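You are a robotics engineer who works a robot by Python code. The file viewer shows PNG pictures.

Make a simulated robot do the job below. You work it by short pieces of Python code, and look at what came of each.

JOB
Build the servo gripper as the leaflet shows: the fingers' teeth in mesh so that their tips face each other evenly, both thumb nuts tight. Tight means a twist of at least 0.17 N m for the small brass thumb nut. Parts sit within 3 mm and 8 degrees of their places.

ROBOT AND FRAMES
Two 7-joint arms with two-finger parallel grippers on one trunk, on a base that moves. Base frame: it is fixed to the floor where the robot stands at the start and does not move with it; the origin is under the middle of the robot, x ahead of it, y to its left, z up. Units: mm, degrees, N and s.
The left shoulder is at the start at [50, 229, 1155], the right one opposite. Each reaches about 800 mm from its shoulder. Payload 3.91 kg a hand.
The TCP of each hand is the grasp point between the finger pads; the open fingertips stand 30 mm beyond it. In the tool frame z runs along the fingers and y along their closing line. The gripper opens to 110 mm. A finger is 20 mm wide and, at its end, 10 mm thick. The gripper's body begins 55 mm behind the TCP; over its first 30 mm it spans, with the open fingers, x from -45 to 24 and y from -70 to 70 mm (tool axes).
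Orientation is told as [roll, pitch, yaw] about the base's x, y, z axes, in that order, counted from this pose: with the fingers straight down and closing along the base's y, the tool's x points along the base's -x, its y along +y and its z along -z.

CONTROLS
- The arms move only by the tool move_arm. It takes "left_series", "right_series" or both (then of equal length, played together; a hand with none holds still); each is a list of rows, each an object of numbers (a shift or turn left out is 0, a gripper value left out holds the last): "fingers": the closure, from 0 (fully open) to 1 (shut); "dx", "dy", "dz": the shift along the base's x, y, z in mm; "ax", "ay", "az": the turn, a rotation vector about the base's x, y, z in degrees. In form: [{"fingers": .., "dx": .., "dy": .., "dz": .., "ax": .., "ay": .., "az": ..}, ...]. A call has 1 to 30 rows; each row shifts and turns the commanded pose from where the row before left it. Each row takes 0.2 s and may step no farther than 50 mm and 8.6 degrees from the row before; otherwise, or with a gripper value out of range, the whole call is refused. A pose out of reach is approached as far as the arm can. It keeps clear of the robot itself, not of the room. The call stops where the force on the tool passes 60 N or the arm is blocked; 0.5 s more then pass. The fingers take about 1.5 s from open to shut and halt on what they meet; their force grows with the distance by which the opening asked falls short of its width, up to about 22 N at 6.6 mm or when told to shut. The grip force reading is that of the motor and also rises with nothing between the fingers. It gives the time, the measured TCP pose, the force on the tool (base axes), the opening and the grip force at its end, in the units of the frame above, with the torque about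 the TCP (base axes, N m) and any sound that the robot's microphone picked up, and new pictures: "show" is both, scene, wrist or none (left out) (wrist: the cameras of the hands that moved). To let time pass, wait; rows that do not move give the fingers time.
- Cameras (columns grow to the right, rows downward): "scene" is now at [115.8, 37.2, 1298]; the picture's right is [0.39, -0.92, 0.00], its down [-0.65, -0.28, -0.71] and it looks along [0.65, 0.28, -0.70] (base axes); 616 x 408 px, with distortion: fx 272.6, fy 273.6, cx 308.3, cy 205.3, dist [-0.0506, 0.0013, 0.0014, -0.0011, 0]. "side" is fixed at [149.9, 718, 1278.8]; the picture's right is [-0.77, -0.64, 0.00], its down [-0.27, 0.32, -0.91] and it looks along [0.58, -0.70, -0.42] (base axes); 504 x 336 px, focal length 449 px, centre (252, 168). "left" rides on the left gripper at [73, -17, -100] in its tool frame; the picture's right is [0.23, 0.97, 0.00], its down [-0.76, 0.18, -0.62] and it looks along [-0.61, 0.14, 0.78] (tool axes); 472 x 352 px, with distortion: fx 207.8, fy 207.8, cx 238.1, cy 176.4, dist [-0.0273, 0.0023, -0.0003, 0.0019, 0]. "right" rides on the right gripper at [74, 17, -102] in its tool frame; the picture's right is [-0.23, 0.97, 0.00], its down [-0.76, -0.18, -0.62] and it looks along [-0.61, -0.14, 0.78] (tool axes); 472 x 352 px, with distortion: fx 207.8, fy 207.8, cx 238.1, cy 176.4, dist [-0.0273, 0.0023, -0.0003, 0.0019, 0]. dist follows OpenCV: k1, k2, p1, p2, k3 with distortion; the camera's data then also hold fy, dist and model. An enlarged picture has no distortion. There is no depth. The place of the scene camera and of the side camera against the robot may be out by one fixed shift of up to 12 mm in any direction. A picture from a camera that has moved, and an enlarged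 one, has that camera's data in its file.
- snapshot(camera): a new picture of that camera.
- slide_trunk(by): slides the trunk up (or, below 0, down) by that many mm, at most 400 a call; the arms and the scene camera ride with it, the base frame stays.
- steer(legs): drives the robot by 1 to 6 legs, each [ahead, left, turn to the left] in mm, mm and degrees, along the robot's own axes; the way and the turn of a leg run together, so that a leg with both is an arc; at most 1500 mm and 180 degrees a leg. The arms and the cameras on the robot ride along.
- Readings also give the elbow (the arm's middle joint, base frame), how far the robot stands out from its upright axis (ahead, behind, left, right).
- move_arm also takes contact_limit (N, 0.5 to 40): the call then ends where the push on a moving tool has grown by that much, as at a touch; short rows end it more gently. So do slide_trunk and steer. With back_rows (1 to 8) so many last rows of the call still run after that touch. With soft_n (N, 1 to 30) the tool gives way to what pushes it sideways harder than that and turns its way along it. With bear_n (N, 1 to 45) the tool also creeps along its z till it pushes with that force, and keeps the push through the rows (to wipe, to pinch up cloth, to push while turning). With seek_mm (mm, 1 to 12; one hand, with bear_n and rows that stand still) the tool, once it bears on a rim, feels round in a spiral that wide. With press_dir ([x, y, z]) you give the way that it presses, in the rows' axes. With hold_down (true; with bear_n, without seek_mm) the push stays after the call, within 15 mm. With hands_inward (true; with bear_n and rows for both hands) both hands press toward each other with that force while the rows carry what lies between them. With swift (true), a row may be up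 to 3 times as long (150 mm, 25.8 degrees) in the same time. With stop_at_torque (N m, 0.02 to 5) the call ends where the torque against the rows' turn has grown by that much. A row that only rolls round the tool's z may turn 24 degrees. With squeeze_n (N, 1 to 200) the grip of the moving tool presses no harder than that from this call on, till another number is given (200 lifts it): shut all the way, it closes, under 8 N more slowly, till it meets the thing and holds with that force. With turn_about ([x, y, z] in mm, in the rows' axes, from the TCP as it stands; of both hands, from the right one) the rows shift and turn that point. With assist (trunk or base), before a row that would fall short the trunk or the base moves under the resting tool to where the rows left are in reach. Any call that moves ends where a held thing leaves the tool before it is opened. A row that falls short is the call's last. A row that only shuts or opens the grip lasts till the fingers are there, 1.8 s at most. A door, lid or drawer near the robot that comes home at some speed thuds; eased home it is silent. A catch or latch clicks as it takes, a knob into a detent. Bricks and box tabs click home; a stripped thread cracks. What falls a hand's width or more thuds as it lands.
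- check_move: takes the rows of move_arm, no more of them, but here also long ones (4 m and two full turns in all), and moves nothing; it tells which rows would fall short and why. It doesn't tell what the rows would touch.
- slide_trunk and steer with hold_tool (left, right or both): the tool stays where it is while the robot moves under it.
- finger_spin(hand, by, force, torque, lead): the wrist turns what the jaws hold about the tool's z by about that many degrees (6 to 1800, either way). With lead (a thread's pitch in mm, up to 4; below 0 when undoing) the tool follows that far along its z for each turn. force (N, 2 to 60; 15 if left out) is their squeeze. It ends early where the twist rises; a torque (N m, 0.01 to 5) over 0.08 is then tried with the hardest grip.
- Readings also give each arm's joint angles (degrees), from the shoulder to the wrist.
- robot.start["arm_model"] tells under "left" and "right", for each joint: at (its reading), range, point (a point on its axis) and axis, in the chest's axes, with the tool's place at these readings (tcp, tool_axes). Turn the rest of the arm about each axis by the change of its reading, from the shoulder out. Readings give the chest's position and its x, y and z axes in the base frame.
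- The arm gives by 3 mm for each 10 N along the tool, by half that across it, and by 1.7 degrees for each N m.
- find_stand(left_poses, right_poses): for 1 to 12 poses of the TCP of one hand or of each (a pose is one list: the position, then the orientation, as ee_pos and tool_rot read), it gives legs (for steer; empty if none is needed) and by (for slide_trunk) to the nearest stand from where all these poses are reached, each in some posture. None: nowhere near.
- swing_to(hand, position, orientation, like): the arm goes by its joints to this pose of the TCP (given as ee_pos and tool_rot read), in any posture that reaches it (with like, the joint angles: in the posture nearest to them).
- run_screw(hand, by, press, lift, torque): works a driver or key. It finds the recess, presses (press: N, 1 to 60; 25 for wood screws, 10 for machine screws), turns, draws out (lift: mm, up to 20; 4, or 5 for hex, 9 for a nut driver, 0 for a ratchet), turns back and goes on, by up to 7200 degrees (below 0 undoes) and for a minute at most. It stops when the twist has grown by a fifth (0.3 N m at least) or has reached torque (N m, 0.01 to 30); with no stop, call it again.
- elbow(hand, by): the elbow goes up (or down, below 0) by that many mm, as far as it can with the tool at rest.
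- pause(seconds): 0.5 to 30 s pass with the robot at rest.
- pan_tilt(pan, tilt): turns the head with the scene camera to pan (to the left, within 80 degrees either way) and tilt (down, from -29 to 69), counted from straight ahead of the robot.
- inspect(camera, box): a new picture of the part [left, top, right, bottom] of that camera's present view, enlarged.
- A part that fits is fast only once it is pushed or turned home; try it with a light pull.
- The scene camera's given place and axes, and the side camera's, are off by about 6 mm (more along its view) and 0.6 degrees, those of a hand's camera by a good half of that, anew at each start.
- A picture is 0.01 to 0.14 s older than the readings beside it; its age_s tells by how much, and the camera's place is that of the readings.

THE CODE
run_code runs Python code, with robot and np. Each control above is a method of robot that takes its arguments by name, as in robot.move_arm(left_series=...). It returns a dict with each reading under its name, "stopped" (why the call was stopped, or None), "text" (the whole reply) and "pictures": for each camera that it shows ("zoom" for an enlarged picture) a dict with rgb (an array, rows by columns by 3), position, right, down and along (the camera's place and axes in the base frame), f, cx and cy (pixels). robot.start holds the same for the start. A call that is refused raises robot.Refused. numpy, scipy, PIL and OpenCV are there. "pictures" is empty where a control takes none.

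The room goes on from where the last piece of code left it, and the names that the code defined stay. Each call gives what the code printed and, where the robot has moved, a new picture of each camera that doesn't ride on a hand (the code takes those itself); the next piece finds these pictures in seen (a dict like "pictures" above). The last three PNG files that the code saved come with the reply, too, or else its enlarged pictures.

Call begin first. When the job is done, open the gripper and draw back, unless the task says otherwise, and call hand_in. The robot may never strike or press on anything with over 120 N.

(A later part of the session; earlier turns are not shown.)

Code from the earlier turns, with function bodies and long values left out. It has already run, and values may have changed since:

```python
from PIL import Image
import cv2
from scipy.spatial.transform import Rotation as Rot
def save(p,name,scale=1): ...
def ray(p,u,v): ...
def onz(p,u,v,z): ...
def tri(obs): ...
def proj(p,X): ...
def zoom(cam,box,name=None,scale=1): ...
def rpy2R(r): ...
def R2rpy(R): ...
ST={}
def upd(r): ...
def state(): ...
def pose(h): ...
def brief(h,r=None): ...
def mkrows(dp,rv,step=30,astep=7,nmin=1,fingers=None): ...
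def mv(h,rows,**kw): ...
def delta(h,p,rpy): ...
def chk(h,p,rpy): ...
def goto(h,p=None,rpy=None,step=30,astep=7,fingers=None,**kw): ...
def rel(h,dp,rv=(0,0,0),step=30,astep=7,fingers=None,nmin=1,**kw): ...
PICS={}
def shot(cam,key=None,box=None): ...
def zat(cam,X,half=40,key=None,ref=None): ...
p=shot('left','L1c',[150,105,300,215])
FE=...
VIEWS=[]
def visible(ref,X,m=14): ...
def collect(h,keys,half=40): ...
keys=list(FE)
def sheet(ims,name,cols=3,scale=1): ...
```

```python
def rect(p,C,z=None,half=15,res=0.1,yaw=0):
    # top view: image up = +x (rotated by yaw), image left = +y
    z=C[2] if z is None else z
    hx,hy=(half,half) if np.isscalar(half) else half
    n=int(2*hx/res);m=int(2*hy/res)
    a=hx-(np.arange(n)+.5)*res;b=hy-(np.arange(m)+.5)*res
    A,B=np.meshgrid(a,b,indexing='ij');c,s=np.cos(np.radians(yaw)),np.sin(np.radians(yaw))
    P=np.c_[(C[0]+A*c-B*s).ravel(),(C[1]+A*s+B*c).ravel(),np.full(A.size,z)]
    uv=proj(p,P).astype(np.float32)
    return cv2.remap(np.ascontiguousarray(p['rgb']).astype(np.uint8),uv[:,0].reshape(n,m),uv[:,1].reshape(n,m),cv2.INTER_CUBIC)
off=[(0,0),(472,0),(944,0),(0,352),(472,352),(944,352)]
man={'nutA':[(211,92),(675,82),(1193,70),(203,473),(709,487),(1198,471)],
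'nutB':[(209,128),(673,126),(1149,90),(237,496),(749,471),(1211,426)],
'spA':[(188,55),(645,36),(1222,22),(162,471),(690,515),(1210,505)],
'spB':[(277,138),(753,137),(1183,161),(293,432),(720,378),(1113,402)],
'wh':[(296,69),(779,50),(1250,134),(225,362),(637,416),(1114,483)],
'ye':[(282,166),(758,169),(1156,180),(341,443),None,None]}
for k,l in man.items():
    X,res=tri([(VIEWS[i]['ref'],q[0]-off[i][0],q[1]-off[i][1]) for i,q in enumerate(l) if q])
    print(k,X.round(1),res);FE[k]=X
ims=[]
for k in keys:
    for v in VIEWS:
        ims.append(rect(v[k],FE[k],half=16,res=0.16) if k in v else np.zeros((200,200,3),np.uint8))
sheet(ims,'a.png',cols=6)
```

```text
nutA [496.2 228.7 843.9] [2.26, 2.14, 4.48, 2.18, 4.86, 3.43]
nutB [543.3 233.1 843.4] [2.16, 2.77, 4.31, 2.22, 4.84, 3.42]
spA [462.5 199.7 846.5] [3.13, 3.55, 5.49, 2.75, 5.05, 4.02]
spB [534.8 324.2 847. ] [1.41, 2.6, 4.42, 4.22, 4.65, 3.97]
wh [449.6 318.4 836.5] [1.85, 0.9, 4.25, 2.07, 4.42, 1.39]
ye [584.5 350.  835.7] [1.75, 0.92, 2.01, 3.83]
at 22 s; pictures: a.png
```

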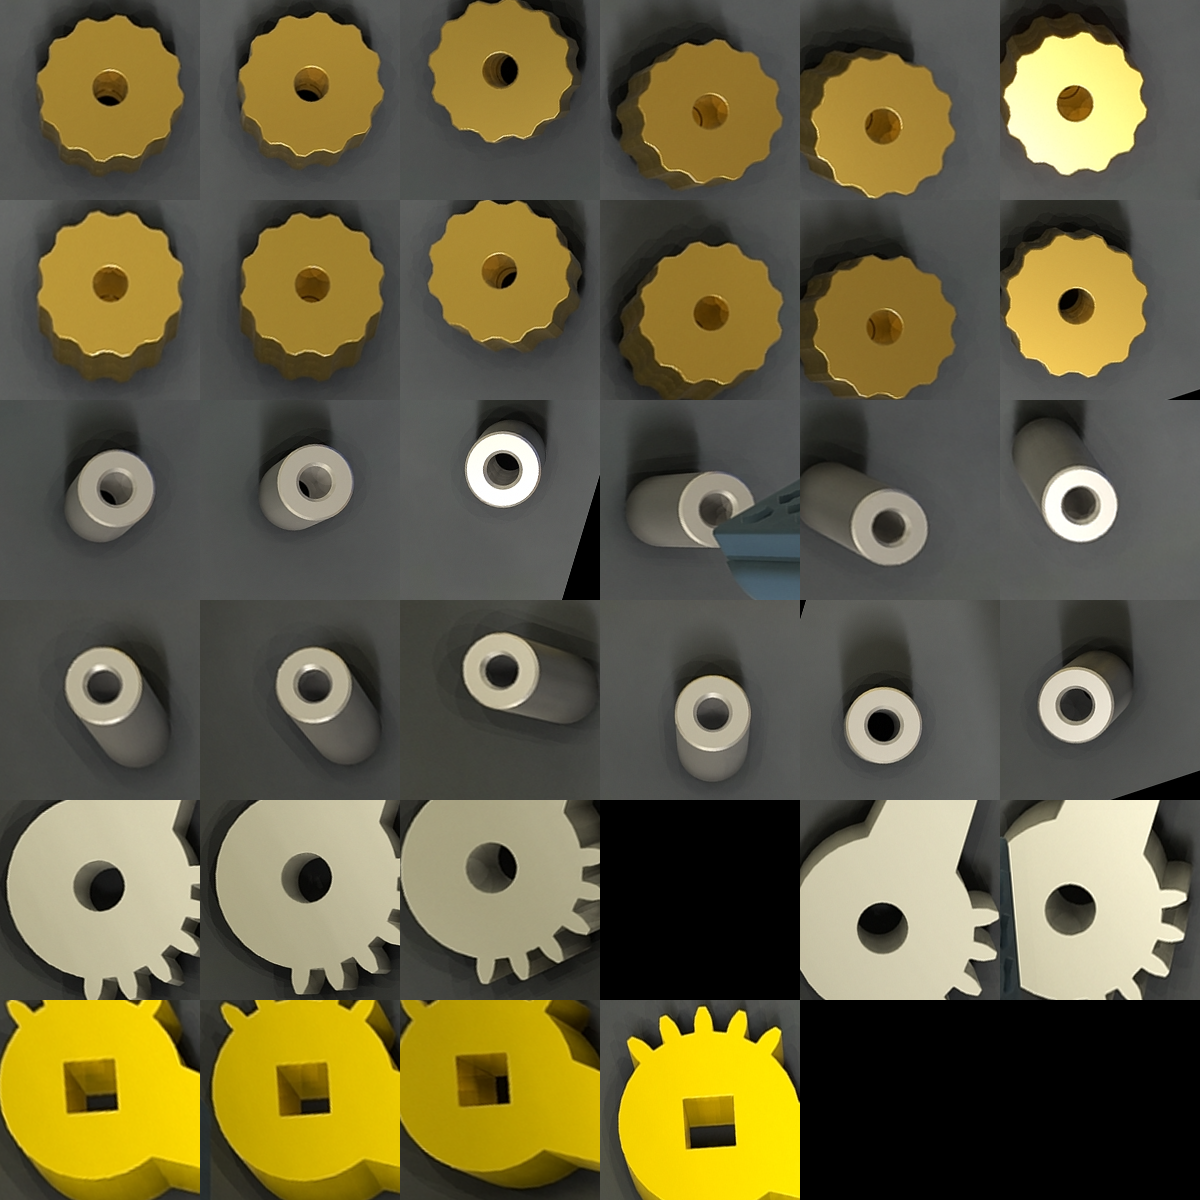

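```python
from scipy.optimize import least_squares, minimize
from scipy import ndimage as ndi
def circfit(p,C,r0,sign=1,search=6,dr=0.15,res=0.08,show=False):
    half=search+r0*(1+dr)+1.5
    im=rect(p,C,half=half,res=res);g=np.log(im.astype(np.float32).mean(2)+15)
    n=g.shape[0];half=n*res/2 if False else half
    g=cv2.GaussianBlur(g,(0,0),1.2);gy,gx=np.gradient(g)
    th=np.linspace(0,2*np.pi,72,endpoint=False);cs,sn=np.cos(th),np.sin(th)
    def score(cx,cy,r):
        xs=cx[...,None]+r*cs;ys=cy[...,None]+r*sn
        a=ndi.map_coordinates(gx,[ys,xs],order=1)*cs+ndi.map_coordinates(gy,[ys,xs],order=1)*sn
        a=a*sign if sign else np.abs(a)
        return np.tanh(a/0.04).mean(-1)+2*np.clip(a,-.2,.2).mean(-1)
    c0=half/res-.5;s=np.arange(-search/res,search/res+1,2.)
    CX,CY=np.meshgrid(c0+s,c0+s);best=(-9,)
    for r in np.linspace(r0*(1-dr),r0*(1+dr),5)/res:
        sc=score(CX,CY,r);i=np.unravel_index(sc.argmax(),sc.shape)
        if sc[i]>best[0]: best=(sc[i],CX[i],CY[i],r)
    o=minimize(lambda q:-score(np.array([q[0]]),np.array([q[1]]),q[2])[0],best[1:],method='Nelder-Mead',options=dict(initial_simplex=np.array(best[1:])+np.vstack([np.zeros(3),np.eye(3)*1.5])))
    cx,cy,r=o.x
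    X=np.array([C[0]+half-(cy+.5)*res,C[1]+half-(cx+.5)*res,C[2]])
    im=im.copy();cv2.circle(im,(int(cx*16),int(cy*16)),int(r*16),(255,0,0),1,cv2.LINE_AA,4)
    return X,r*res,-o.fun,im
RAD={'nutA':(2.8,1),'nutB':(2.8,1),'spA':(6.0,-1),'spB':(6.0,-1),'wh':(4.1,1)}
OBS=[];ims=[]
for k,(r0,sg) in RAD.items():
    for i,v in enumerate(VIEWS):
        if k not in v: ims.append(np.zeros((200,200,3),np.uint8));continue
        X,r,sc,im=circfit(v[k],FE[k],r0,sg,dr=0.08)
        print(k,i,X.round(2),round(r,2),round(sc,2));ims.append(cv2.resize(im,(200,200),interpolation=cv2.INTER_AREA))
        OBS.append(dict(k=k,i=i,p=v[k],uv=proj(v[k],X)[0],sc=sc))
sheet(ims,'a.png',cols=6)
```

```text
nutA 0 [498.09 227.05 843.89] 2.8 1.32
nutA 1 [498.7  226.87 843.89] 2.78 1.3
nutA 2 [500.91 228.71 843.89] 2.77 1.34
nutA 3 [494.33 227.08 843.89] 2.81 1.16
nutA 4 [492.01 231.4  843.89] 2.84 1.28
nutA 5 [495.64 232.69 843.89] 2.91 1.4
nutB 0 [545.84 231.44 843.35] 2.79 1.29
nutB 1 [545.72 231.13 843.35] 2.77 1.28
nutB 2 [547.89 233.2  843.35] 2.78 1.31
nutB 3 [541.18 231.31 843.35] 2.77 1.26
nutB 4 [538.93 235.58 843.35] 2.82 1.16
nutB 5 [542.3  236.89 843.35] 2.89 1.38
spA 0 [464.3  197.04 846.47] 6.16 1.28
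spA 1 [465.27 197.21 846.47] 6.08 1.31
spA 2 [467.32 199.21 846.47] 5.75 1.31
spA 3 [460.99 197.05 846.47] 6.08 0.97
spA 4 [458.12 201.37 846.47] 6.11 1.26
spA 5 [461.85 202.94 846.47] 6.06 1.29
spB 0 [537.   323.64 847.01] 6.21 1.33
spB 1 [537.12 322.   847.01] 6.09 1.35
spB 2 [539.43 324.04 847.01] 6.13 1.37
spB 3 [532.65 322.15 847.01] 6.09 1.32
spB 4 [530.68 326.78 847.01] 6.12 1.34
spB 5 [534.   328.01 847.01] 6.1 1.35
wh 0 [451.84 318.51 836.53] 4.07 1.35
wh 1 [453.15 317.3  836.53] 4.02 1.33
wh 2 [454.76 319.72 836.53] 4.03 1.31
wh 4 [445.13 321.17 836.53] 4.1 1.38
wh 5 [448.05 323.11 836.53] 4.04 1.38
at 22 s; pictures: a.png
```

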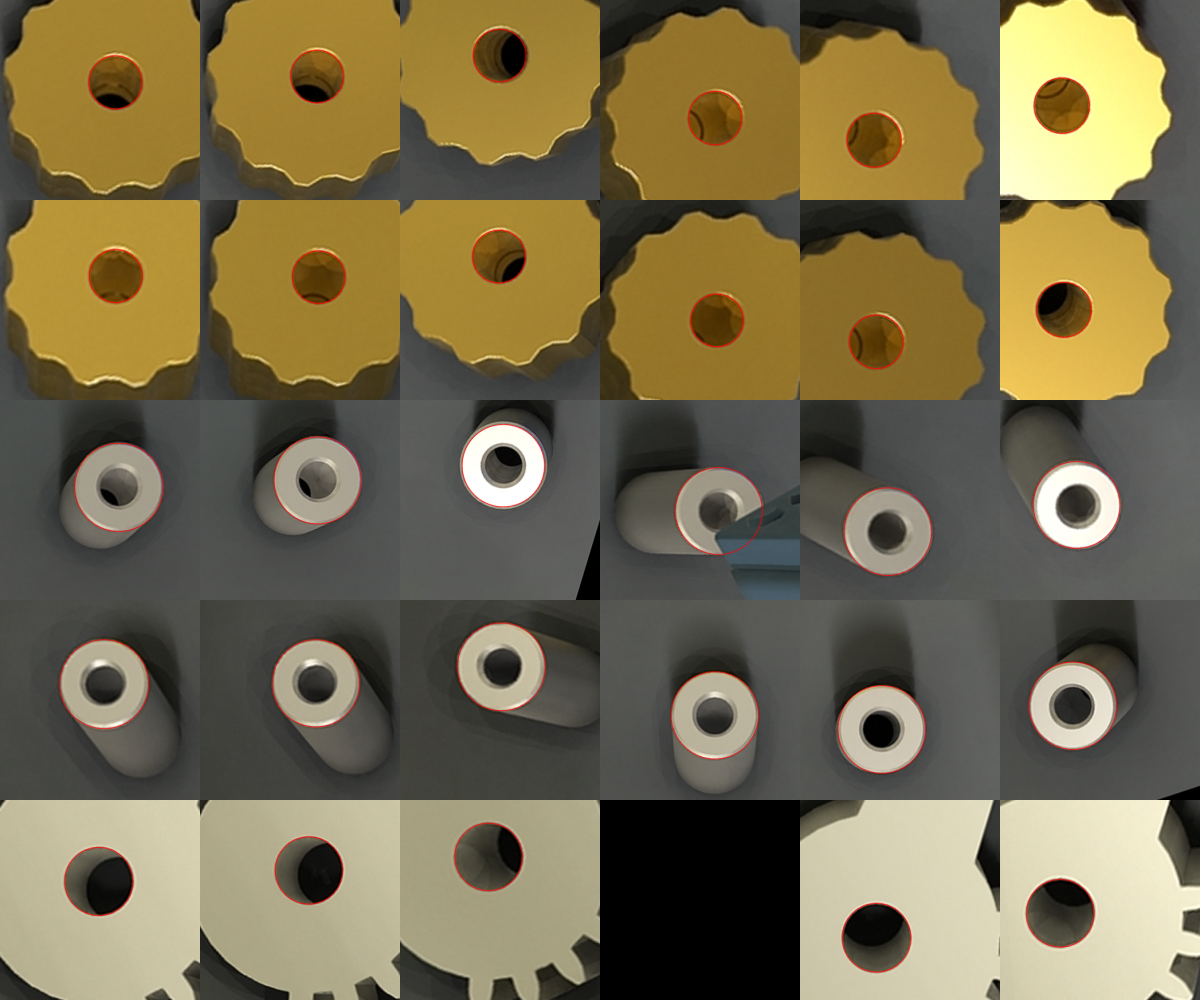

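```python
def camR(p): 
    M=np.c_[p['right'],p['down'],p['along']];U,_,V=np.linalg.svd(M);return U@V
for v in VIEWS:
    p=v['ref'];print((p['tR'].T@(p['position']-p['tp'])).round(2),Rot.from_matrix(p['tR'].T@camR(p)).as_rotvec(degrees=True).round(2))
CAL={'left':np.zeros(6),'right':np.zeros(6)}
def corr(p,c=None,e=None):
    c=CAL.get(p['cam'],np.zeros(6)) if c is None else c
    raw=p.get('raw') or dict(position=np.array(p['position'],float),R=camR(p))
    q=dict(p);q['raw']=raw
    R=raw['R'];o=raw['position']+R@c[:3];R=R@Rot.from_rotvec(np.radians(c[3:6])).as_matrix()
    if e is not None:
        dR=Rot.from_rotvec(np.radians(e[3:])).as_matrix();tp=p.get('tp',o)
        o=tp+dR@(o-tp)+e[:3];R=dR@R
    q['position']=o;q['right'],q['down'],q['along']=R.T
    return q
def bundle(OBS,hands=('left',),sp=0.2,sr=0.08,so=0.08,verbose=True):
    ks=sorted({o['k'] for o in OBS});vs=sorted({o['i'] for o in OBS})
    nh=len(hands)
    x0=np.r_[np.concatenate([CAL[h] for h in hands]),np.concatenate([FE[k] for k in ks]),np.zeros(6*len(vs))]
    def f(x,split=False):
        C={h:x[6*j:6*j+6] for j,h in enumerate(hands)}
        P=x[6*nh:6*nh+3*len(ks)].reshape(-1,3);E=x[6*nh+3*len(ks):].reshape(-1,6);r=[]
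        for o in OBS:
            q=corr(o['p'],C.get(o['p']['cam']),E[vs.index(o['i'])]);X=P[ks.index(o['k'])]
            d=(X-q['position'])@q['along']
            r.append((proj(q,X)[0]-o['uv'])*d/q['f']/so/o.get('w',1))
        r=np.array(r)
        if split: return C,P,E,r*so
        pri=np.concatenate([np.r_[C[h][:3]/3,C[h][3:]/0.4] for h in hands])
        return np.r_[r.ravel(),pri,(E[:,:3]/sp).ravel(),(E[:,3:]/sr).ravel()]
    s=least_squares(f,x0,loss='soft_l1',f_scale=2)
    C,P,E,r=f(s.x,True)
    sd=np.sqrt(np.diag(np.linalg.inv(s.jac.T@s.jac)))
    if verbose:
        for j,h in enumerate(hands): print(h,C[h].round(2),'sd',sd[6*j:6*j+6].round(2))
        for j,k in enumerate(ks): print(k,P[j].round(2),sd[6*nh+3*j:6*nh+3*j+3].round(2))
        print('E',E.round(2));print('rms',np.sqrt((r**2).mean()).round(3),'max',np.abs(r).max().round(2))
    return C,dict(zip(ks,P)),dict(zip(vs,E))
C,P,E=bundle([o for o in OBS if o['sc']>1.1])
```

```text
[  73.75  -17.38 -100.31] [-32.73 -25.85  73.64]
[  72.05  -17.83 -100.08] [-32.53 -25.7   73.83]
[  73.71  -17.81 -101.18] [-32.44 -25.72  73.76]
[ 71.92 -17.62 -99.86] [-32.56 -25.91  73.76]
[  73.69  -16.53 -100.77] [-32.41 -25.93  73.91]
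[  72.99  -16.23 -100.99] [-32.58 -25.91  73.89]
left [ 3.19 -4.88 -4.01  0.07  0.03  0.49] sd [0.65 2.62 3.22 0.08 0.25 0.32]
nutA [495.59 227.67 826.42] [0.32 0.27 4.43]
nutB [546.18 231.99 826.35] [0.36 0.36 4.43]
spA [459.16 196.   829.91] [0.61 0.56 4.41]
spB [537.86 330.29 829.94] [0.55 0.53 4.42]
wh [446.74 325.02 821.18] [0.61 0.66 4.44]
E [[-0.05 -0.36 -0.17 -0.21  0.07 -0.1 ]
 [-0.39 -0.01  0.14 -0.01  0.06  0.03]
 [ 0.3   0.07 -0.02  0.05 -0.06 -0.02]
 [ 0.08  0.54  0.32  0.1  -0.05  0.03]
 [ 0.49 -0.37 -0.21 -0.07 -0.12  0.05]
 [-0.43  0.17 -0.02  0.03  0.12 -0.02]]
rms 0.038 max 0.11
at 22 s; pictures: none, as the robot has not moved
```

```python
AM=robot.start['arm_model']
def fk(h,q,chest=None):
    m=AM[h];R=np.eye(3);t=np.zeros(3);pts=[]
    for j in range(7):
        a=np.array(m['axis'][j]);a=a/np.linalg.norm(a);p=np.array(m['point'][j])
        pts.append(R@p+t)
        Rj=Rot.from_rotvec(a*np.radians(q[j]-m['at'][j])).as_matrix()
        t=R@(p-Rj@p)+t;R=R@Rj
    c=np.array(ST['chest position']) if chest is None else chest
    A=np.array(ST['chest axes']).T
    return A@(R@np.array(m['tcp'])+t)+c,A@R@np.array(m['tool_axes']).T,np.array(pts)@A.T+c
def ik(h,p,rpy,q0,w=1e-3,elz=None):
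    Rt=rpy2R(rpy);rg=np.array(AM[h]['range'])
    def f(q):
        P,R,pts=fk(h,q)
        return np.r_[P-p,Rot.from_matrix(R@Rt.T).as_rotvec(degrees=True)*5,w*(q-q0),0 if elz is None else 0.05*(pts[3,2]-elz)]
    s=least_squares(f,np.clip(q0,rg[:,0]+1,rg[:,1]-1),bounds=(rg[:,0],rg[:,1]))
    return s.x,np.linalg.norm(s.fun[:6]),fk(h,s.x)[2][3]
for v in VIEWS:
    P,R,_=fk('left',v['J']);print((P-v['ref']['tp']).round(1),Rot.from_matrix(R@v['ref']['tR'].T).as_rotvec(degrees=True).round(2))
print(ST['chest position'],ST['left_elbow'])
for q0 in ([100,45,76,110,64,103,0],[100,45,76,110,-116,-103,0],[100,45,-76,110,64,-103,0],[100,45,76,110,64,-103,0]):
  for elz in (1120,1200):
    for p_ in ([500,140,900],[590,340,860],[500,250,1000]):
        q,e,el=ik('left',np.array(p_),[0,0,0],np.array(q0,float),elz=elz);print(q0,p_,q.round(0),round(e,1),el.round(0))
```

```text
[ 0.5 -0.2 -0.3] [ 0.04 -0.08  0.01]
[ 0.6 -0.3 -0.2] [0.04 0.04 0.05]
[ 0.4 -0.5 -0.6] [-0.09  0.03 -0.04]
[ 1.1  0.  -0.8] [-0.04 -0.15  0.04]
[ 1.5 -0.  -0.4] [-0.08  0.06 -0.1 ]
[-0.2  0.3 -0.1] [ 0.    0.02 -0.11]
[0.6, 0.4, 1155.1] [275.4, 421.5, 1246.4]
[100, 45, 76, 110, 64, 103, 0] [500, 140, 900] [109. -23. 147.  68.  51.  65. 156.] 80.5 [ 329.  118. 1235.]
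[100, 45, 76, 110, 64, 103, 0] [590, 340, 860] [ 84. -15. 101.  55.  87.  76. 140.] 0.0 [ 353.  168. 1120.]
[100, 45, 76, 110, 64, 103, 0] [500, 250, 1000] [130. -23. 147.  90.  47.  61. 144.] 11.1 [ 282.  118. 1330.]
[100, 45, 76, 110, 64, 103, 0] [500, 140, 900] [109. -23. 147.  68.  51.  65. 156.] 80.5 [ 329.  118. 1235.]
[100, 45, 76, 110, 64, 103, 0] [590, 340, 860] [101.  -4. 146.  55.  42.  57. 150.] 0.0 [ 358.  221. 1200.]
[100, 45, 76, 110, 64, 103, 0] [500, 250, 1000] [130. -23. 147.  90.  47.  61. 144.] 11.1 [ 282.  118. 1330.]
[100, 45, 76, 110, -116, -103, 0] [500, 140, 900] [ 109.  -23.  147.   68. -129.  -65.  -24.] 80.4 [ 329.  118. 1235.]
[100, 45, 76, 110, -116, -103, 0] [590, 340, 860] [ 84. -15. 101.  54. -93. -76. -40.] 0.0 [ 353.  169. 1120.]
[100, 45, 76, 110, -116, -103, 0] [500, 250, 1000] [ 130.  -23.  147.   90. -133.  -61.  -36.] 11.0 [ 282.  118. 1330.]
[100, 45, 76, 110, -116, -103, 0] [500, 140, 900] [ 109.  -23.  147.   68. -129.  -65.  -24.] 80.4 [ 329.  118. 1235.]
[100, 45, 76, 110, -116, -103, 0] [590, 340, 860] [ 101.   -3.  146.   54. -138.  -57.  -30.] 0.0 [ 358.  222. 1200.]
[100, 45, 76, 110, -116, -103, 0] [500, 250, 1000] [ 130.  -23.  147.   90. -133.  -61.  -36.] 11.0 [ 282.  118. 1330.]
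[100, 45, -76, 110, 64, -103, 0] [500, 140, 900] [ 83.  33. -91.  89.  84. -85.  57.] 0.0 [ 320.  379. 1120.]
[100, 45, -76, 110, 64, -103, 0] [590, 340, 860] [ 83.  38. -98.  55.  93. -76.  17.] 0.0 [ 305.  404. 1120.]
[100, 45, -76, 110, 64, -103, 0] [500, 250, 1000] [  79.   46.  -69.   92.   83. -104.   44.] 0.0 [ 277.  439. 1120.]
[100, 45, -76, 110, 64, -103, 0] [500, 140, 900] [ 101.   28. -118.   89.  101.  -68.   56.] 0.0 [ 328.  361. 1200.]
[100, 45, -76, 110, 64, -103, 0] [590, 340, 860] [ 102.   28. -147.   55.  134.  -58.    8.] 0.0 [ 328.  364. 1195.]
[100, 45, -76, 110, 64, -103, 0] [500, 250, 1000] [ 103.   47. -101.   92.   98.  -88.   44.] 0.0 [ 271.  444. 1200.]
[100, 45, 76, 110, 64, -103, 0] [500, 140, 900] [ 83.  33. -91.  89.  84. -85.  57.] 0.0 [ 320.  379. 1120.]
[100, 45, 76, 110, 64, -103, 0] [590, 340, 860] [ 83.  38. -98.  55.  93. -76.  17.] 0.0 [ 305.  404. 1120.]
[100, 45, 76, 110, 64, -103, 0] [500, 250, 1000] [  79.   46.  -69.   92.   83. -104.   44.] 0.0 [ 277.  439. 1120.]
[100, 45, 76, 110, 64, -103, 0] [500, 140, 900] [ 101.   28. -118.   89.  101.  -68.   56.] 0.0 [ 328.  361. 1200.]
[100, 45, 76, 110, 64, -103, 0] [590, 340, 860] [ 102.   28. -147.   55.  134.  -58.    8.] 0.0 [ 328.  364. 1195.]
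[100, 45, 76, 110, 64, -103, 0] [500, 250, 1000] [ 103.   47. -101.   92.   98.  -88.   44.] 0.0 [ 271.  444. 1200.]
at 22 s; pictures: none, as the robot has not moved
```

```python
print(chk('left',[420,330,1080],[0,0,0]))
goto('left',[505,255,1040],None)
goto('left',[420,330,1080],[0,0,0]);brief('left')
q,e,el=ik('left',np.array([420,330,1080.]),[0,0,0],np.array([100,60,-100,100,98,-88,44.]),elz=1260);print(q.round(0),e,el)
try:
    r=upd(robot.swing_to(hand='left',position=[420,330,1080],orientation=[0,0,0],like=[float(a) for a in q]));brief('left');print(r['text'][-300:])
except robot.Refused as ex: print('refused',ex)
```

```text
every row is in reach
left pos [420.0, 331.5, 1080.3] rot [-0.2, -0.3, 0.3] F [-0.2, -0.3, -0.5] T [0.0, 0.02, -0.02] w 110.0 gf 0.0 J [-24.9, 131.2, 24.4, 105.6, 124.6, -74.6, 28.9] stop None
[ 136.   62. -126.  106.  111.  -91.   37.] 2.2458151703350468e-05 [ 169.25864314  495.65274458 1259.98898907]
left pos [419.3, 329.8, 1079.5] rot [-0.2, -0.1, 0.2] F [-0.5, -0.4, -0.3] T [-0.02, -0.03, -0.02] w 110.0 gf 0.1 J [131.9, 63.5, -120.6, 105.8, 108.9, -92.7, 37.9] stop None
 -96.9]
right_elbow: [269.8, -439.1, 1232.1]
trunk travel left (down, up): [-375.0, 128.0]
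robot x, y, heading: [-0.1, 2.0, -0.1]
stands out: [467.0, 295.0, 569.0, 501.0]
chest position: [-0.6, -0.4, 1155.1]
chest axes: [[1.0, 0.0, 0.0], [0.0, 1.0, 0.0], [0.0, 0.0, 1.0]]
head pan, tilt: [25.1, 47.9]
at 34 s; pictures: scene, side
```

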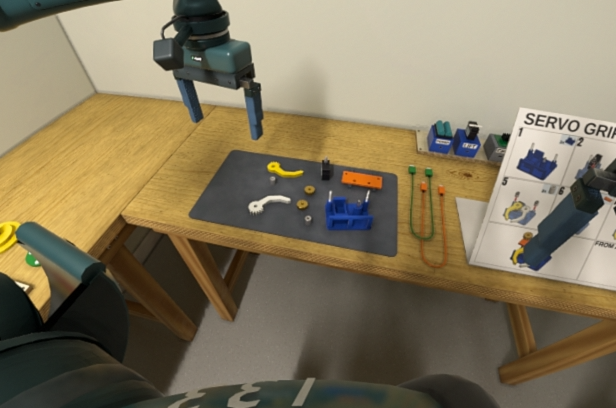

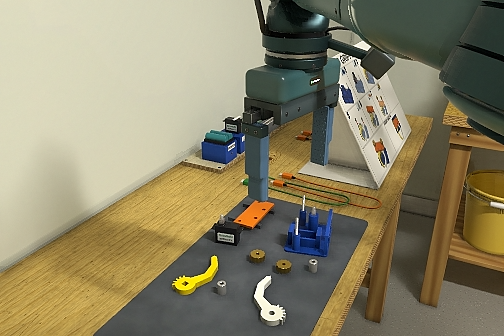

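```python
CAL['left']=C['left'];FE.update(P if isinstance(P,dict) else {})
C,P_,E=bundle([o for o in OBS if o['sc']>1.1],verbose=False);FE.update(P_)
FE['ye']=np.array([590,357,821.])
def collect(h,keys,half=40):
    ref=shot(h); d={'ref':ref,'h':h,'J':ST[h+'_joint angles']}
    rc=corr(ref)
    for k in keys:
        if visible(rc,FE[k]): d[k]=zat(h,FE[k],half,ref=rc)
    VIEWS.append(d); return d
keys=list(RAD)
for p_,r_ in [([420,330,1080],[0,0,0]),([420,260,950],[0,0,0]),([500,340,940],[0,0,0]),([520,260,940],[0,20,0]),([500,240,950],[0,-20,0]),([500,290,950],[-20,0,0]),([500,190,970],[20,0,0]),([500,160,970],[0,0,0])]:
    t=chk('left',p_,r_)
    if 'every row' not in t: print(p_,r_,t);continue
    goto('left',p_,r_);state();brief('left');collect('left',keys)
sheet([v['ref']['rgb'] for v in VIEWS[6:]],'a.png')
```

```text
left pos [421.0, 330.6, 1079.8] rot [0.4, 0.2, 0.1] F [-0.5, 0.3, -0.4] T [0.03, 0.01, -0.02] w 110.0 gf 0.1 J [131.6, 63.1, -120.6, 105.3, 108.8, -93.0, 37.8] stop None
left pos [419.5, 259.0, 949.4] rot [-0.1, 0.0, -0.5] F [0.0, 0.2, -0.7] T [0.01, -0.01, -0.03] w 110.0 gf 0.0 J [114.0, 55.8, -122.4, 112.9, 97.8, -73.7, 51.7] stop None
left pos [498.7, 340.6, 940.4] rot [-0.2, 0.1, 0.1] F [-0.4, -0.5, -0.2] T [-0.02, 0.01, 0.0] w 110.0 gf 0.1 J [108.0, 54.3, -120.3, 88.8, 101.2, -74.9, 30.4] stop None
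left pos [521.2, 258.8, 941.4] rot [0.2, 19.8, 0.2] F [-0.3, -0.2, 0.9] T [-0.03, -0.03, 0.01] w 110.0 gf 0.1 J [100.0, 32.1, -117.2, 64.4, 116.7, -92.1, 27.0] stop None
left pos [500.4, 241.0, 949.6] rot [0.2, -20.0, 0.1] F [0.0, 0.2, 0.6] T [0.02, -0.01, 0.02] w 110.0 gf 0.1 J [113.5, 49.7, -124.7, 109.1, 80.7, -59.4, 61.4] stop None
left pos [500.3, 289.1, 950.1] rot [-20.2, -0.2, -0.1] F [-0.2, -0.4, -0.6] T [-0.03, 0.01, -0.01] w 110.0 gf 0.0 J [104.8, 56.5, -115.8, 87.8, 117.9, -68.0, 22.6] stop None
left pos [498.7, 190.8, 969.6] rot [20.0, -0.1, 0.2] F [0.1, -0.4, -0.1] T [0.0, 0.02, 0.03] w 110.0 gf 0.1 J [113.4, 24.2, -125.3, 89.7, 101.7, -83.3, 57.2] stop None
left pos [500.8, 160.7, 970.6] rot [-0.1, 0.1, -0.3] F [1.1, -0.7, -0.2] T [0.03, 0.06, -0.04] w 110.0 gf 0.1 J [110.4, 31.9, -118.5, 91.0, 107.9, -73.0, 51.8] stop None
at 48 s; pictures: scene, side, a.png
```

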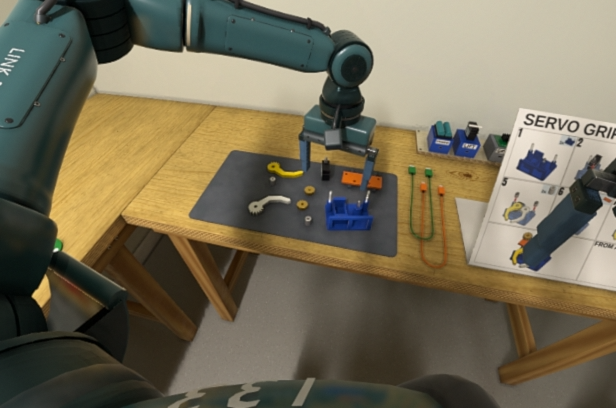

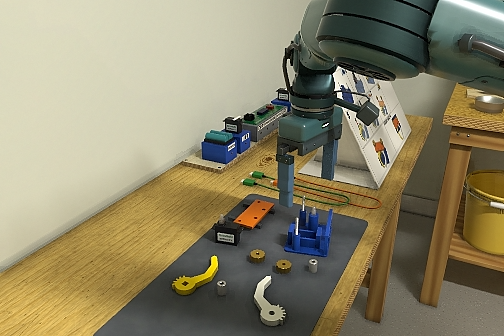

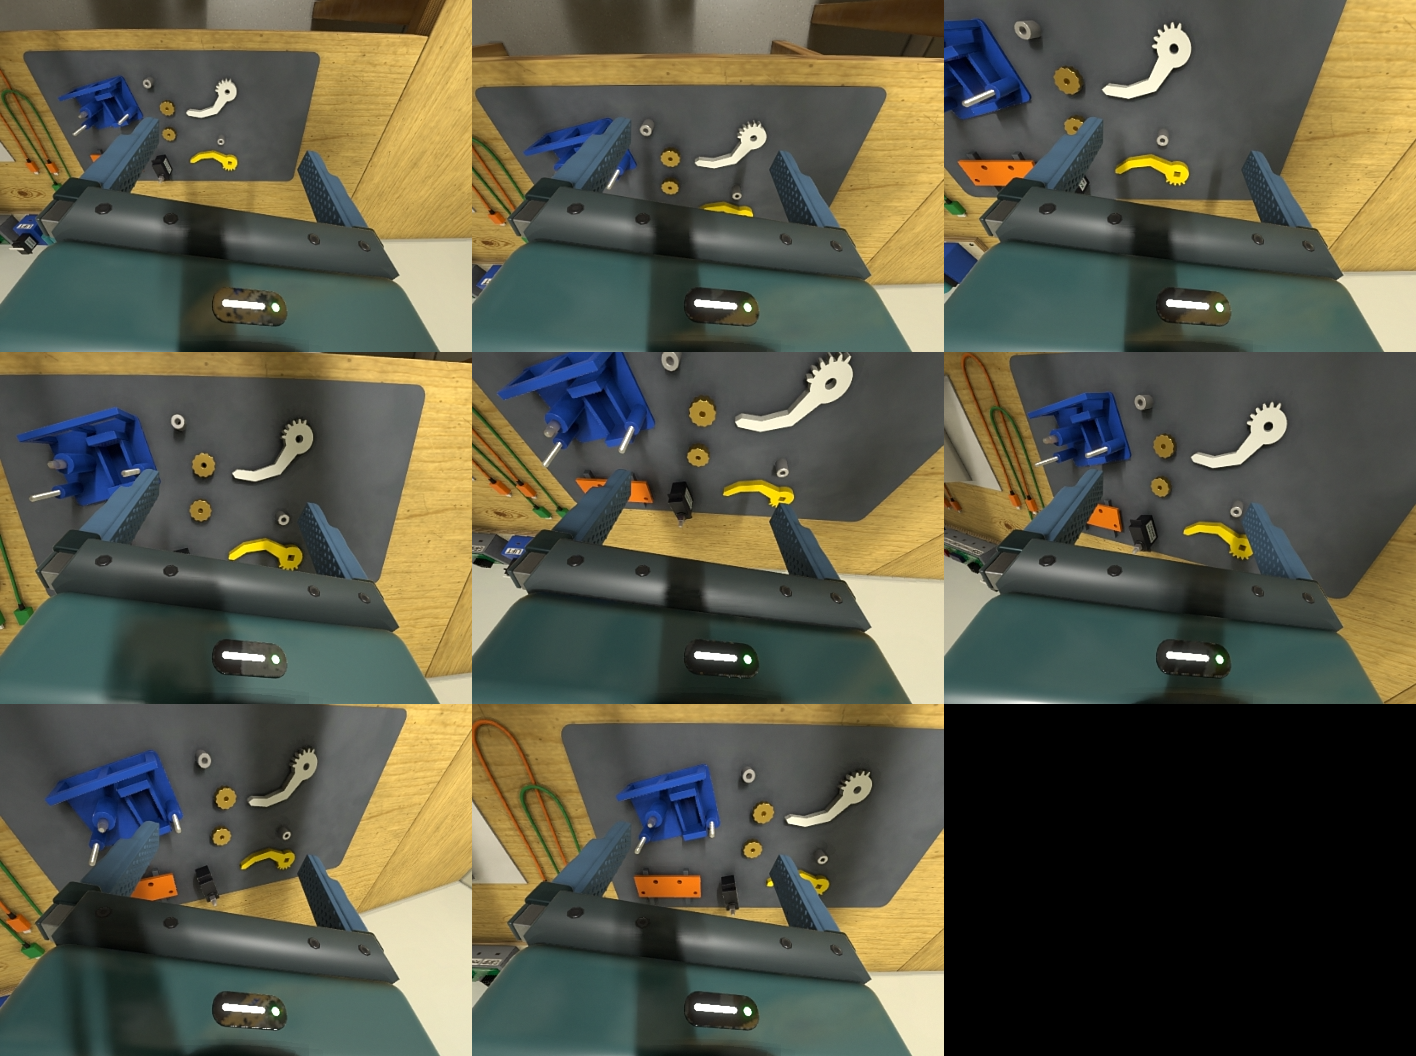

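```python
RAD={'nutA':(2.95,1),'nutB':(2.95,1),'spA':(6.5,-1),'spB':(6.5,-1),'wh':(4.3,1)}
def addobs(i0,keys,search=5):
    ims=[]
    for k in keys:
        r0,sg=RAD[k]
        for i,v in enumerate(VIEWS):
            if i<i0: continue
            if k not in v: ims.append(np.zeros((150,150,3),np.uint8));continue
            q=corr(v[k]);X,r,sc,im=circfit(q,FE[k],r0,sg,dr=0.08,search=search)
            ims.append(cv2.resize(im,(150,150),interpolation=cv2.INTER_AREA))
            if sc<1.15: print('weak',k,i,round(sc,2))
            OBS.append(dict(k=k,i=i,p=v[k],uv=proj(q,X)[0],sc=sc,r=r))
    sheet(ims,'a.png',cols=len(VIEWS)-i0)
addobs(6,keys)
C,P_,E=bundle([o for o in OBS if o['sc']>1.15],sp=0.4,sr=0.1)
```

```text
left [ 2.34  0.32 -9.49  0.    0.36  0.12] sd [0.35 0.54 0.75 0.06 0.09 0.11]
nutA [496.22 227.99 836.87] [0.22 0.21 0.74]
nutB [546.16 232.75 836.82] [0.24 0.22 0.74]
spA [460.53 196.44 840.51] [0.26 0.26 0.74]
spB [537.06 329.81 840.53] [0.27 0.26 0.75]
wh [447.1  323.77 831.86] [0.27 0.27 0.75]
E [[ 0.34 -0.76 -0.62 -0.1   0.05 -0.06]
 [-0.31  0.03  0.29  0.02  0.02  0.05]
 [ 0.39  0.35  0.01  0.09 -0.03 -0.01]
 [ 0.21  0.69  0.62  0.06 -0.03  0.01]
 [ 0.84 -0.54 -0.19 -0.03 -0.03  0.08]
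 [-0.36  0.32  0.15  0.03  0.05  0.02]
 [ 0.14  0.07 -0.5   0.08 -0.05 -0.03]
 [ 0.07 -0.48 -0.52 -0.06  0.04 -0.03]
 [-0.28  0.51  0.12  0.04  0.03 -0.09]
 [ 0.55  0.21 -0.08 -0.01 -0.02  0.02]
 [-0.43 -0.04  1.01 -0.01  0.01  0.05]
 [ 0.05 -0.32 -0.38 -0.02 -0.03 -0.02]
 [-0.53  0.35 -0.27 -0.03  0.04 -0.01]
 [-0.56 -0.54  0.75  0.01  0.02  0.03]]
rms 0.034 max 0.11
at 48 s; pictures: a.png
```

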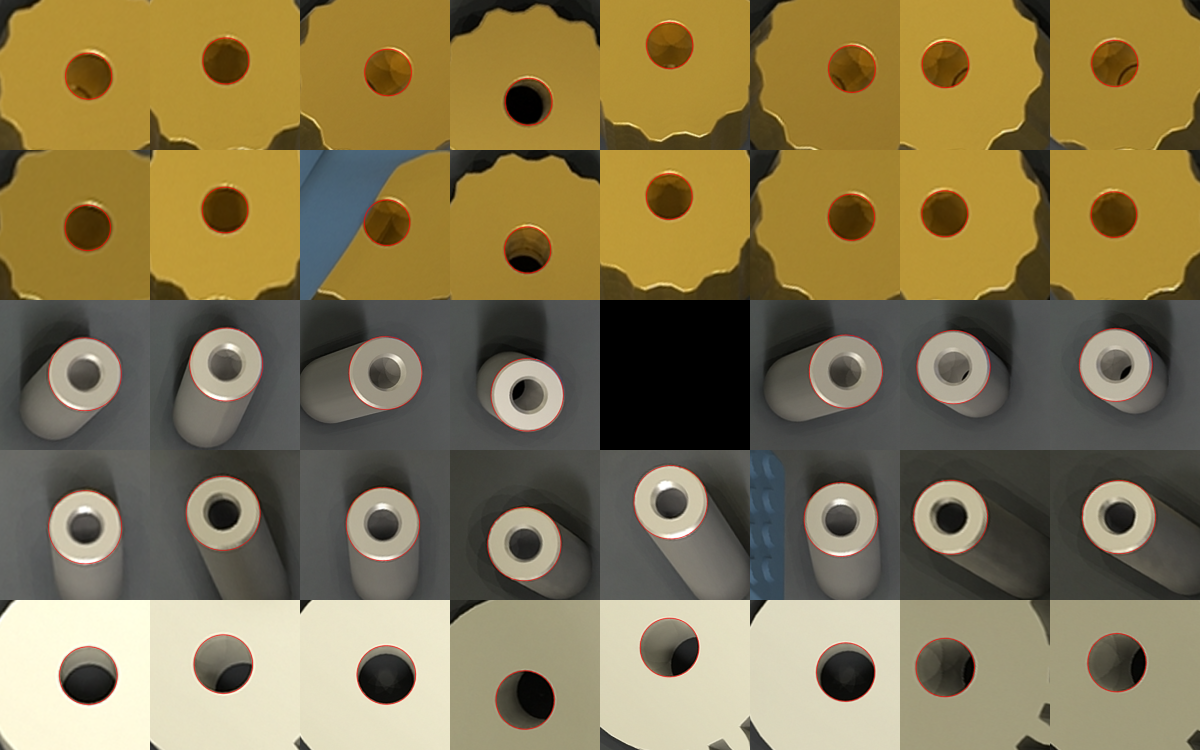

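```python
CAL['left']=C['left'];FE.update(P_)
Ms=[(v['ref']['tR'].T@(v['ref']['position']-v['ref']['tp']),v['ref']['tR'].T@camR(v['ref'])) for v in VIEWS]
NOM={'left':(np.mean([m[0] for m in Ms],0),Rot.from_matrix([m[1] for m in Ms]).mean().as_matrix())}
print(NOM['left'])
CH0=np.array([0,0,1155.])
def est3(p,J,h):
    Rm=NOM[h][1];R2=camR(p)@Rm.T if 'raw' not in p else p['raw']['R']@Rm.T
    o=p['position'] if 'raw' not in p else p['raw']['position']
    P3,R3,_=fk(h,J,CH0)
    return [(p['tp'],p['tR']),(o-R2@NOM[h][0],R2),(P3,R3)]
D=[]
for i,v in enumerate(VIEWS):
    q=corr(v['ref'],CAL['left'],E[i])
    Rc=camR(q)@Rot.from_rotvec(np.radians(CAL['left'][3:])).as_matrix().T
    o=q['position']-Rc@CAL['left'][:3];Rt=Rc@NOM['left'][1].T;pt=o-Rt@NOM['left'][0]
    D.append([np.r_[a-pt,Rot.from_matrix(b@Rt.T).as_rotvec(degrees=True)] for a,b in est3(v['ref'],v['J'],'left')])
D=np.array(D);np.set_printoptions(suppress=True,linewidth=150)
print(D.mean(0).round(2));print(D.std(0).round(2));print(D[:,2].round(2));print(D.mean(1).std(0).round(2))
print(ST['chest axes'],ST['chest position'],ST['robot x, y, heading'])
```

```text
(array([  72.85524532,  -17.01483142, -100.83862335]), array([[ 2.26902292e-01, -7.61226960e-01, -6.07493922e-01],
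       [ 9.73917435e-01,  1.77621296e-01,  1.41193149e-01],
       [ 4.23826078e-04, -6.23685971e-01,  7.81674888e-01]]))
[[-0.14  0.16 -0.04  0.   -0.02 -0.01]
 [-0.01  0.01 -0.03 -0.   -0.   -0.  ]
 [-0.1   0.18  0.1  -0.02 -0.04  0.01]]
[[0.47 0.48 0.62 0.07 0.07 0.06]
 [0.42 0.43 0.48 0.05 0.03 0.04]
 [0.29 0.36 0.93 0.05 0.07 0.06]]
[[ 0.28  0.17  0.51  0.03  0.01 -0.07]
 [-0.33 -0.04  0.24 -0.08 -0.08  0.01]
 [-0.65  0.12 -0.89 -0.07 -0.01 -0.08]
 [ 0.29  0.16 -0.68 -0.04 -0.1   0.04]
 [-0.44 -0.53 -0.14 -0.11  0.04 -0.01]
 [-0.52  0.23 -0.56  0.03 -0.09  0.  ]
 [-0.22  0.38  0.17  0.01  0.1   0.03]
 [ 0.13 -0.07  0.16 -0.   -0.12 -0.07]
 [ 0.08  0.38  0.32 -0.03 -0.09  0.08]
 [ 0.19  0.92 -1.32  0.02  0.01  0.06]
 [-0.06  0.16  2.16 -0.01  0.02  0.03]
 [-0.05 -0.38  1.95 -0.01 -0.14 -0.07]
 [ 0.01  0.53 -0.28  0.07 -0.05  0.04]
 [-0.08  0.55 -0.17 -0.03 -0.06  0.08]]
[0.27 0.2  0.37 0.04 0.04 0.03]
[[1.0, 0.0, 0.0], [0.0, 1.0, 0.0], [0.0, 0.0, 1.0]] [-0.6, 0.7, 1154.7] [-0.1, 2.0, -0.1]
at 48 s; pictures: none, as the robot has not moved
```

```python
WP=np.array([[4,4,3],[5,5,4.5],[8,7,1.]]);WR=np.array([1,1.6,1.])
def fuse(p,J,h):
    e=est3(p,J,h)
    P=(np.array([a for a,b in e])*WP).sum(0)/WP.sum(0)
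    R=Rot.from_matrix([b for a,b in e]).mean(weights=WR).as_matrix()
    return P,R
def setpose(p,P,R):
    h=p['cam'];p['tp'],p['tR']=P,R
    p['raw']=dict(position=P+R@NOM[h][0],R=R@NOM[h][1]);return p
for v in VIEWS:
    P,R=fuse(v['ref'],v['J'],'left')
    for k in v:
        if isinstance(v[k],dict): setpose(v[k],P,R)
C,P_,E=bundle([o for o in OBS if o['sc']>1.15],sp=0.3,sr=0.05)
CAL['left']=C['left'];FE.update(P_)
BEST={}
def shot(cam,key=None,box=None):
    r=robot.snapshot(camera=cam) if box is None else robot.inspect(camera=cam,box=[int(round(b)) for b in box])
    p=dict(r['pictures'][cam if box is None else 'zoom']);p['cam']=cam
    if cam in NOM:
        p['tp'],p['tR']=pose(cam);P,R=fuse(p,ST[cam+'_joint angles'],cam);BEST[cam]=(P,R)
        p=corr(setpose(p,P,R))
    elif cam in('left','right'): p['tp'],p['tR']=pose(cam)
    if key: PICS[key]=p
    return p
def best(h):
    shot(h);P,R=BEST[h];return P.round(2),R2rpy(R).round(2)
p=zat('left',[490,130,850],62,'B1');save(p,'a.png',2.5);print(best('left'))
```

```text
left [ 2.47  0.1  -9.67 -0.04  0.33  0.09] sd [0.26 0.38 0.5  0.05 0.07 0.08]
nutA [496.1  228.09 837.01] [0.15 0.13 0.48]
nutB [546.03 232.86 837.02] [0.17 0.15 0.49]
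spA [460.43 196.55 840.63] [0.19 0.17 0.48]
spB [536.9  329.88 840.7 ] [0.19 0.18 0.49]
wh [446.99 323.81 831.96] [0.19 0.18 0.49]
E [[-0.04 -0.41 -0.71 -0.04  0.03  0.01]
 [-0.    0.11 -0.01  0.01  0.    0.02]
 [ 0.4   0.12  0.15  0.02 -0.02  0.02]
 [-0.03  0.06  0.29  0.    0.   -0.01]
 [ 0.6   0.03 -0.26  0.01 -0.03  0.01]
 [-0.34 -0.03  0.23 -0.01  0.02 -0.01]
 [ 0.17 -0.08 -0.14  0.01 -0.04 -0.03]
 [-0.08  0.05 -0.02 -0.    0.01  0.02]
 [-0.    0.09  0.2   0.01 -0.   -0.06]
 [-0.02 -0.17 -0.04 -0.02  0.01 -0.  ]
 [-0.06  0.11  0.39  0.01 -0.01  0.01]
 [-0.05  0.2  -0.45  0.01  0.    0.04]
 [-0.2   0.16 -0.11 -0.01  0.02  0.  ]
 [-0.16 -0.34  0.24 -0.    0.01 -0.01]]
rms 0.034 max 0.11
(array([501.01, 160.87, 969.74]), array([-0.17,  0.1 , -0.32]))
at 48 s; pictures: a.png
```

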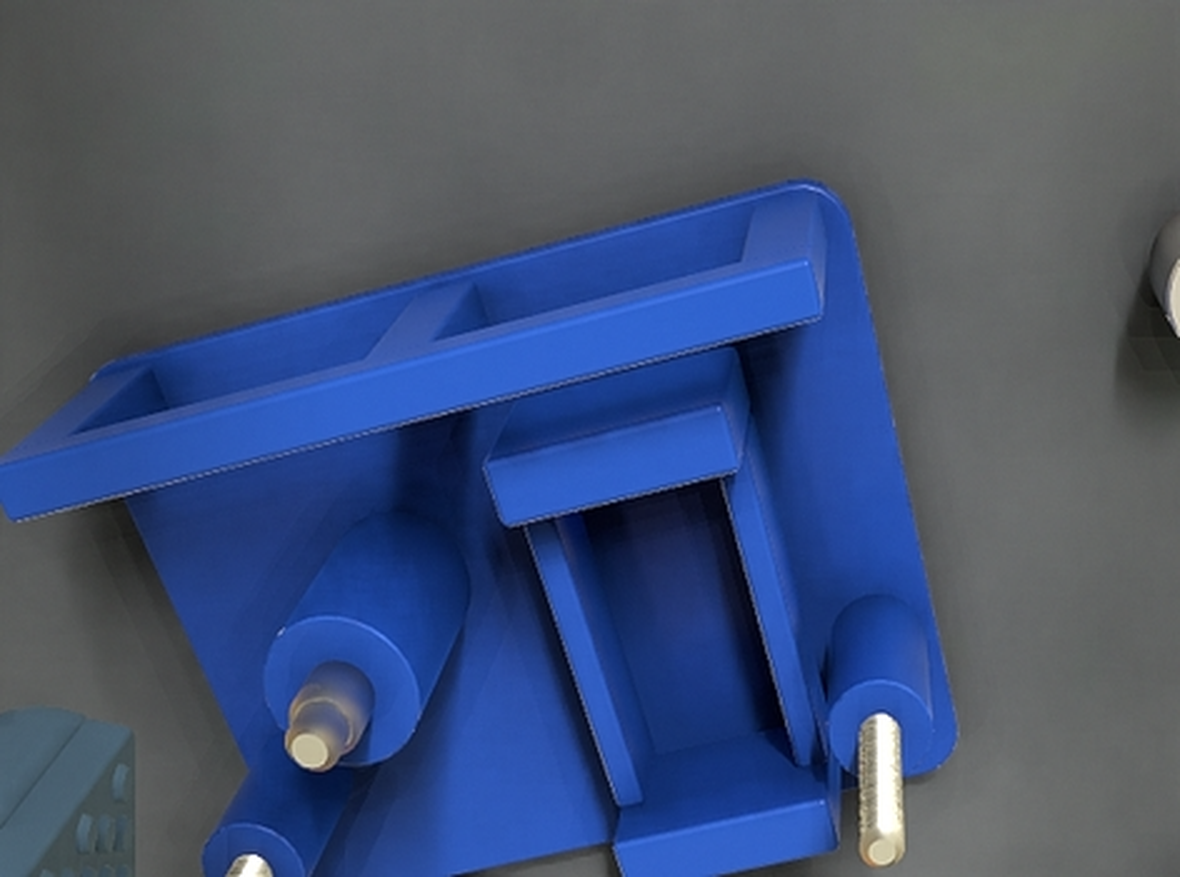

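```python
RAD={'nutA':(2.9,1),'nutB':(2.9,1),'spA':(6.3,-1),'spB':(6.3,-1),'wh':(4.15,1)}
def refine(h,keys,ref=None,verbose=False):
    ref=ref or shot(h);obs=[]
    for k in keys:
        if not visible(ref,FE[k]): continue
        z=zat(h,FE[k],40,ref=ref);X,r,sc,im=circfit(z,FE[k],*RAD[k],search=1.5,dr=0.05)
        if sc>1.15: obs.append((z,FE[k],proj(z,X)[0],k))
    def f(e):
        r=[]
        for z,X,uv,k in obs:
            q=corr(z,None,e);r+=list((proj(q,X)[0]-uv)*((X-q['position'])@q['along'])/q['f']/0.06)
        return np.r_[r,e[:3]/0.3,e[3:]/0.04]
    s=least_squares(f,np.zeros(6),loss='soft_l1',f_scale=2)
    if verbose: print('refine',[o[3] for o in obs],s.x.round(2))
    return s.x
def adj(p,e):
    dR=Rot.from_rotvec(np.radians(e[3:])).as_matrix()
    q=dict(p);return corr(setpose(q,p['tp']+e[:3],dR@p['tR']))
BV=[]
for p_,r_ in [([525,135,955],[0,0,23]),([505,120,955],[0,0,-67]),([490,115,955],[0,0,-157]),([505,150,955],[0,0,100])]:
    t=chk('left',p_,r_)
    if 'every row' not in t: print(p_,r_,t);continue
    goto('left',p_,r_);state();brief('left')
    ref=shot('left');e=refine('left',keys,ref,True)
    BV.append(adj(zat('left',[505,122,858],75,ref=ref),e))
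for i,p in enumerate(BV[:3]): save(p,'abc'[i]+'.png',2.5)
```

```text
left pos [524.6, 135.3, 954.2] rot [0.0, 0.3, 23.0] F [-0.3, -0.5, 0.7] T [-0.02, -0.01, -0.02] w 110.0 gf 0.0 J [107.8, 24.7, -119.9, 82.5, 110.2, -71.1, 73.1] stop None
refine ['nutA', 'nutB', 'spA', 'wh'] [-0.02  0.11  0.51  0.    0.01  0.01]
left pos [505.6, 117.8, 955.0] rot [-0.1, -0.1, -67.1] F [0.1, -0.3, 0.0] T [0.0, 0.0, -0.01] w 110.0 gf 0.1 J [104.0, 26.6, -112.2, 87.5, 103.8, -75.0, -10.4] stop None
refine ['nutB'] [-0.16  0.7   0.04  0.02  0.01  0.01]
left pos [490.0, 116.3, 955.3] rot [-0.1, -0.1, -156.7] F [-0.4, -0.3, -0.5] T [0.08, 0.01, -0.01] w 110.0 gf 0.0 J [100.8, 29.0, -106.8, 91.6, 99.4, -78.4, -96.6] stop None
refine ['nutA', 'spA'] [ 0.52  0.3   0.04  0.02 -0.02  0.02]
[505, 150, 955] [0, 0, 100] left hand would fall short: row 6, 7 (row 6: joint 7 at its end (1 is at the shoulder); short by 6.0 mm and 15.0 degrees; another posture of the arm reaches the last pose; with assist the robot looks for a place from which the rows are in reach)
at 56 s; pictures: scene, side, a.png, b.png, c.png
```

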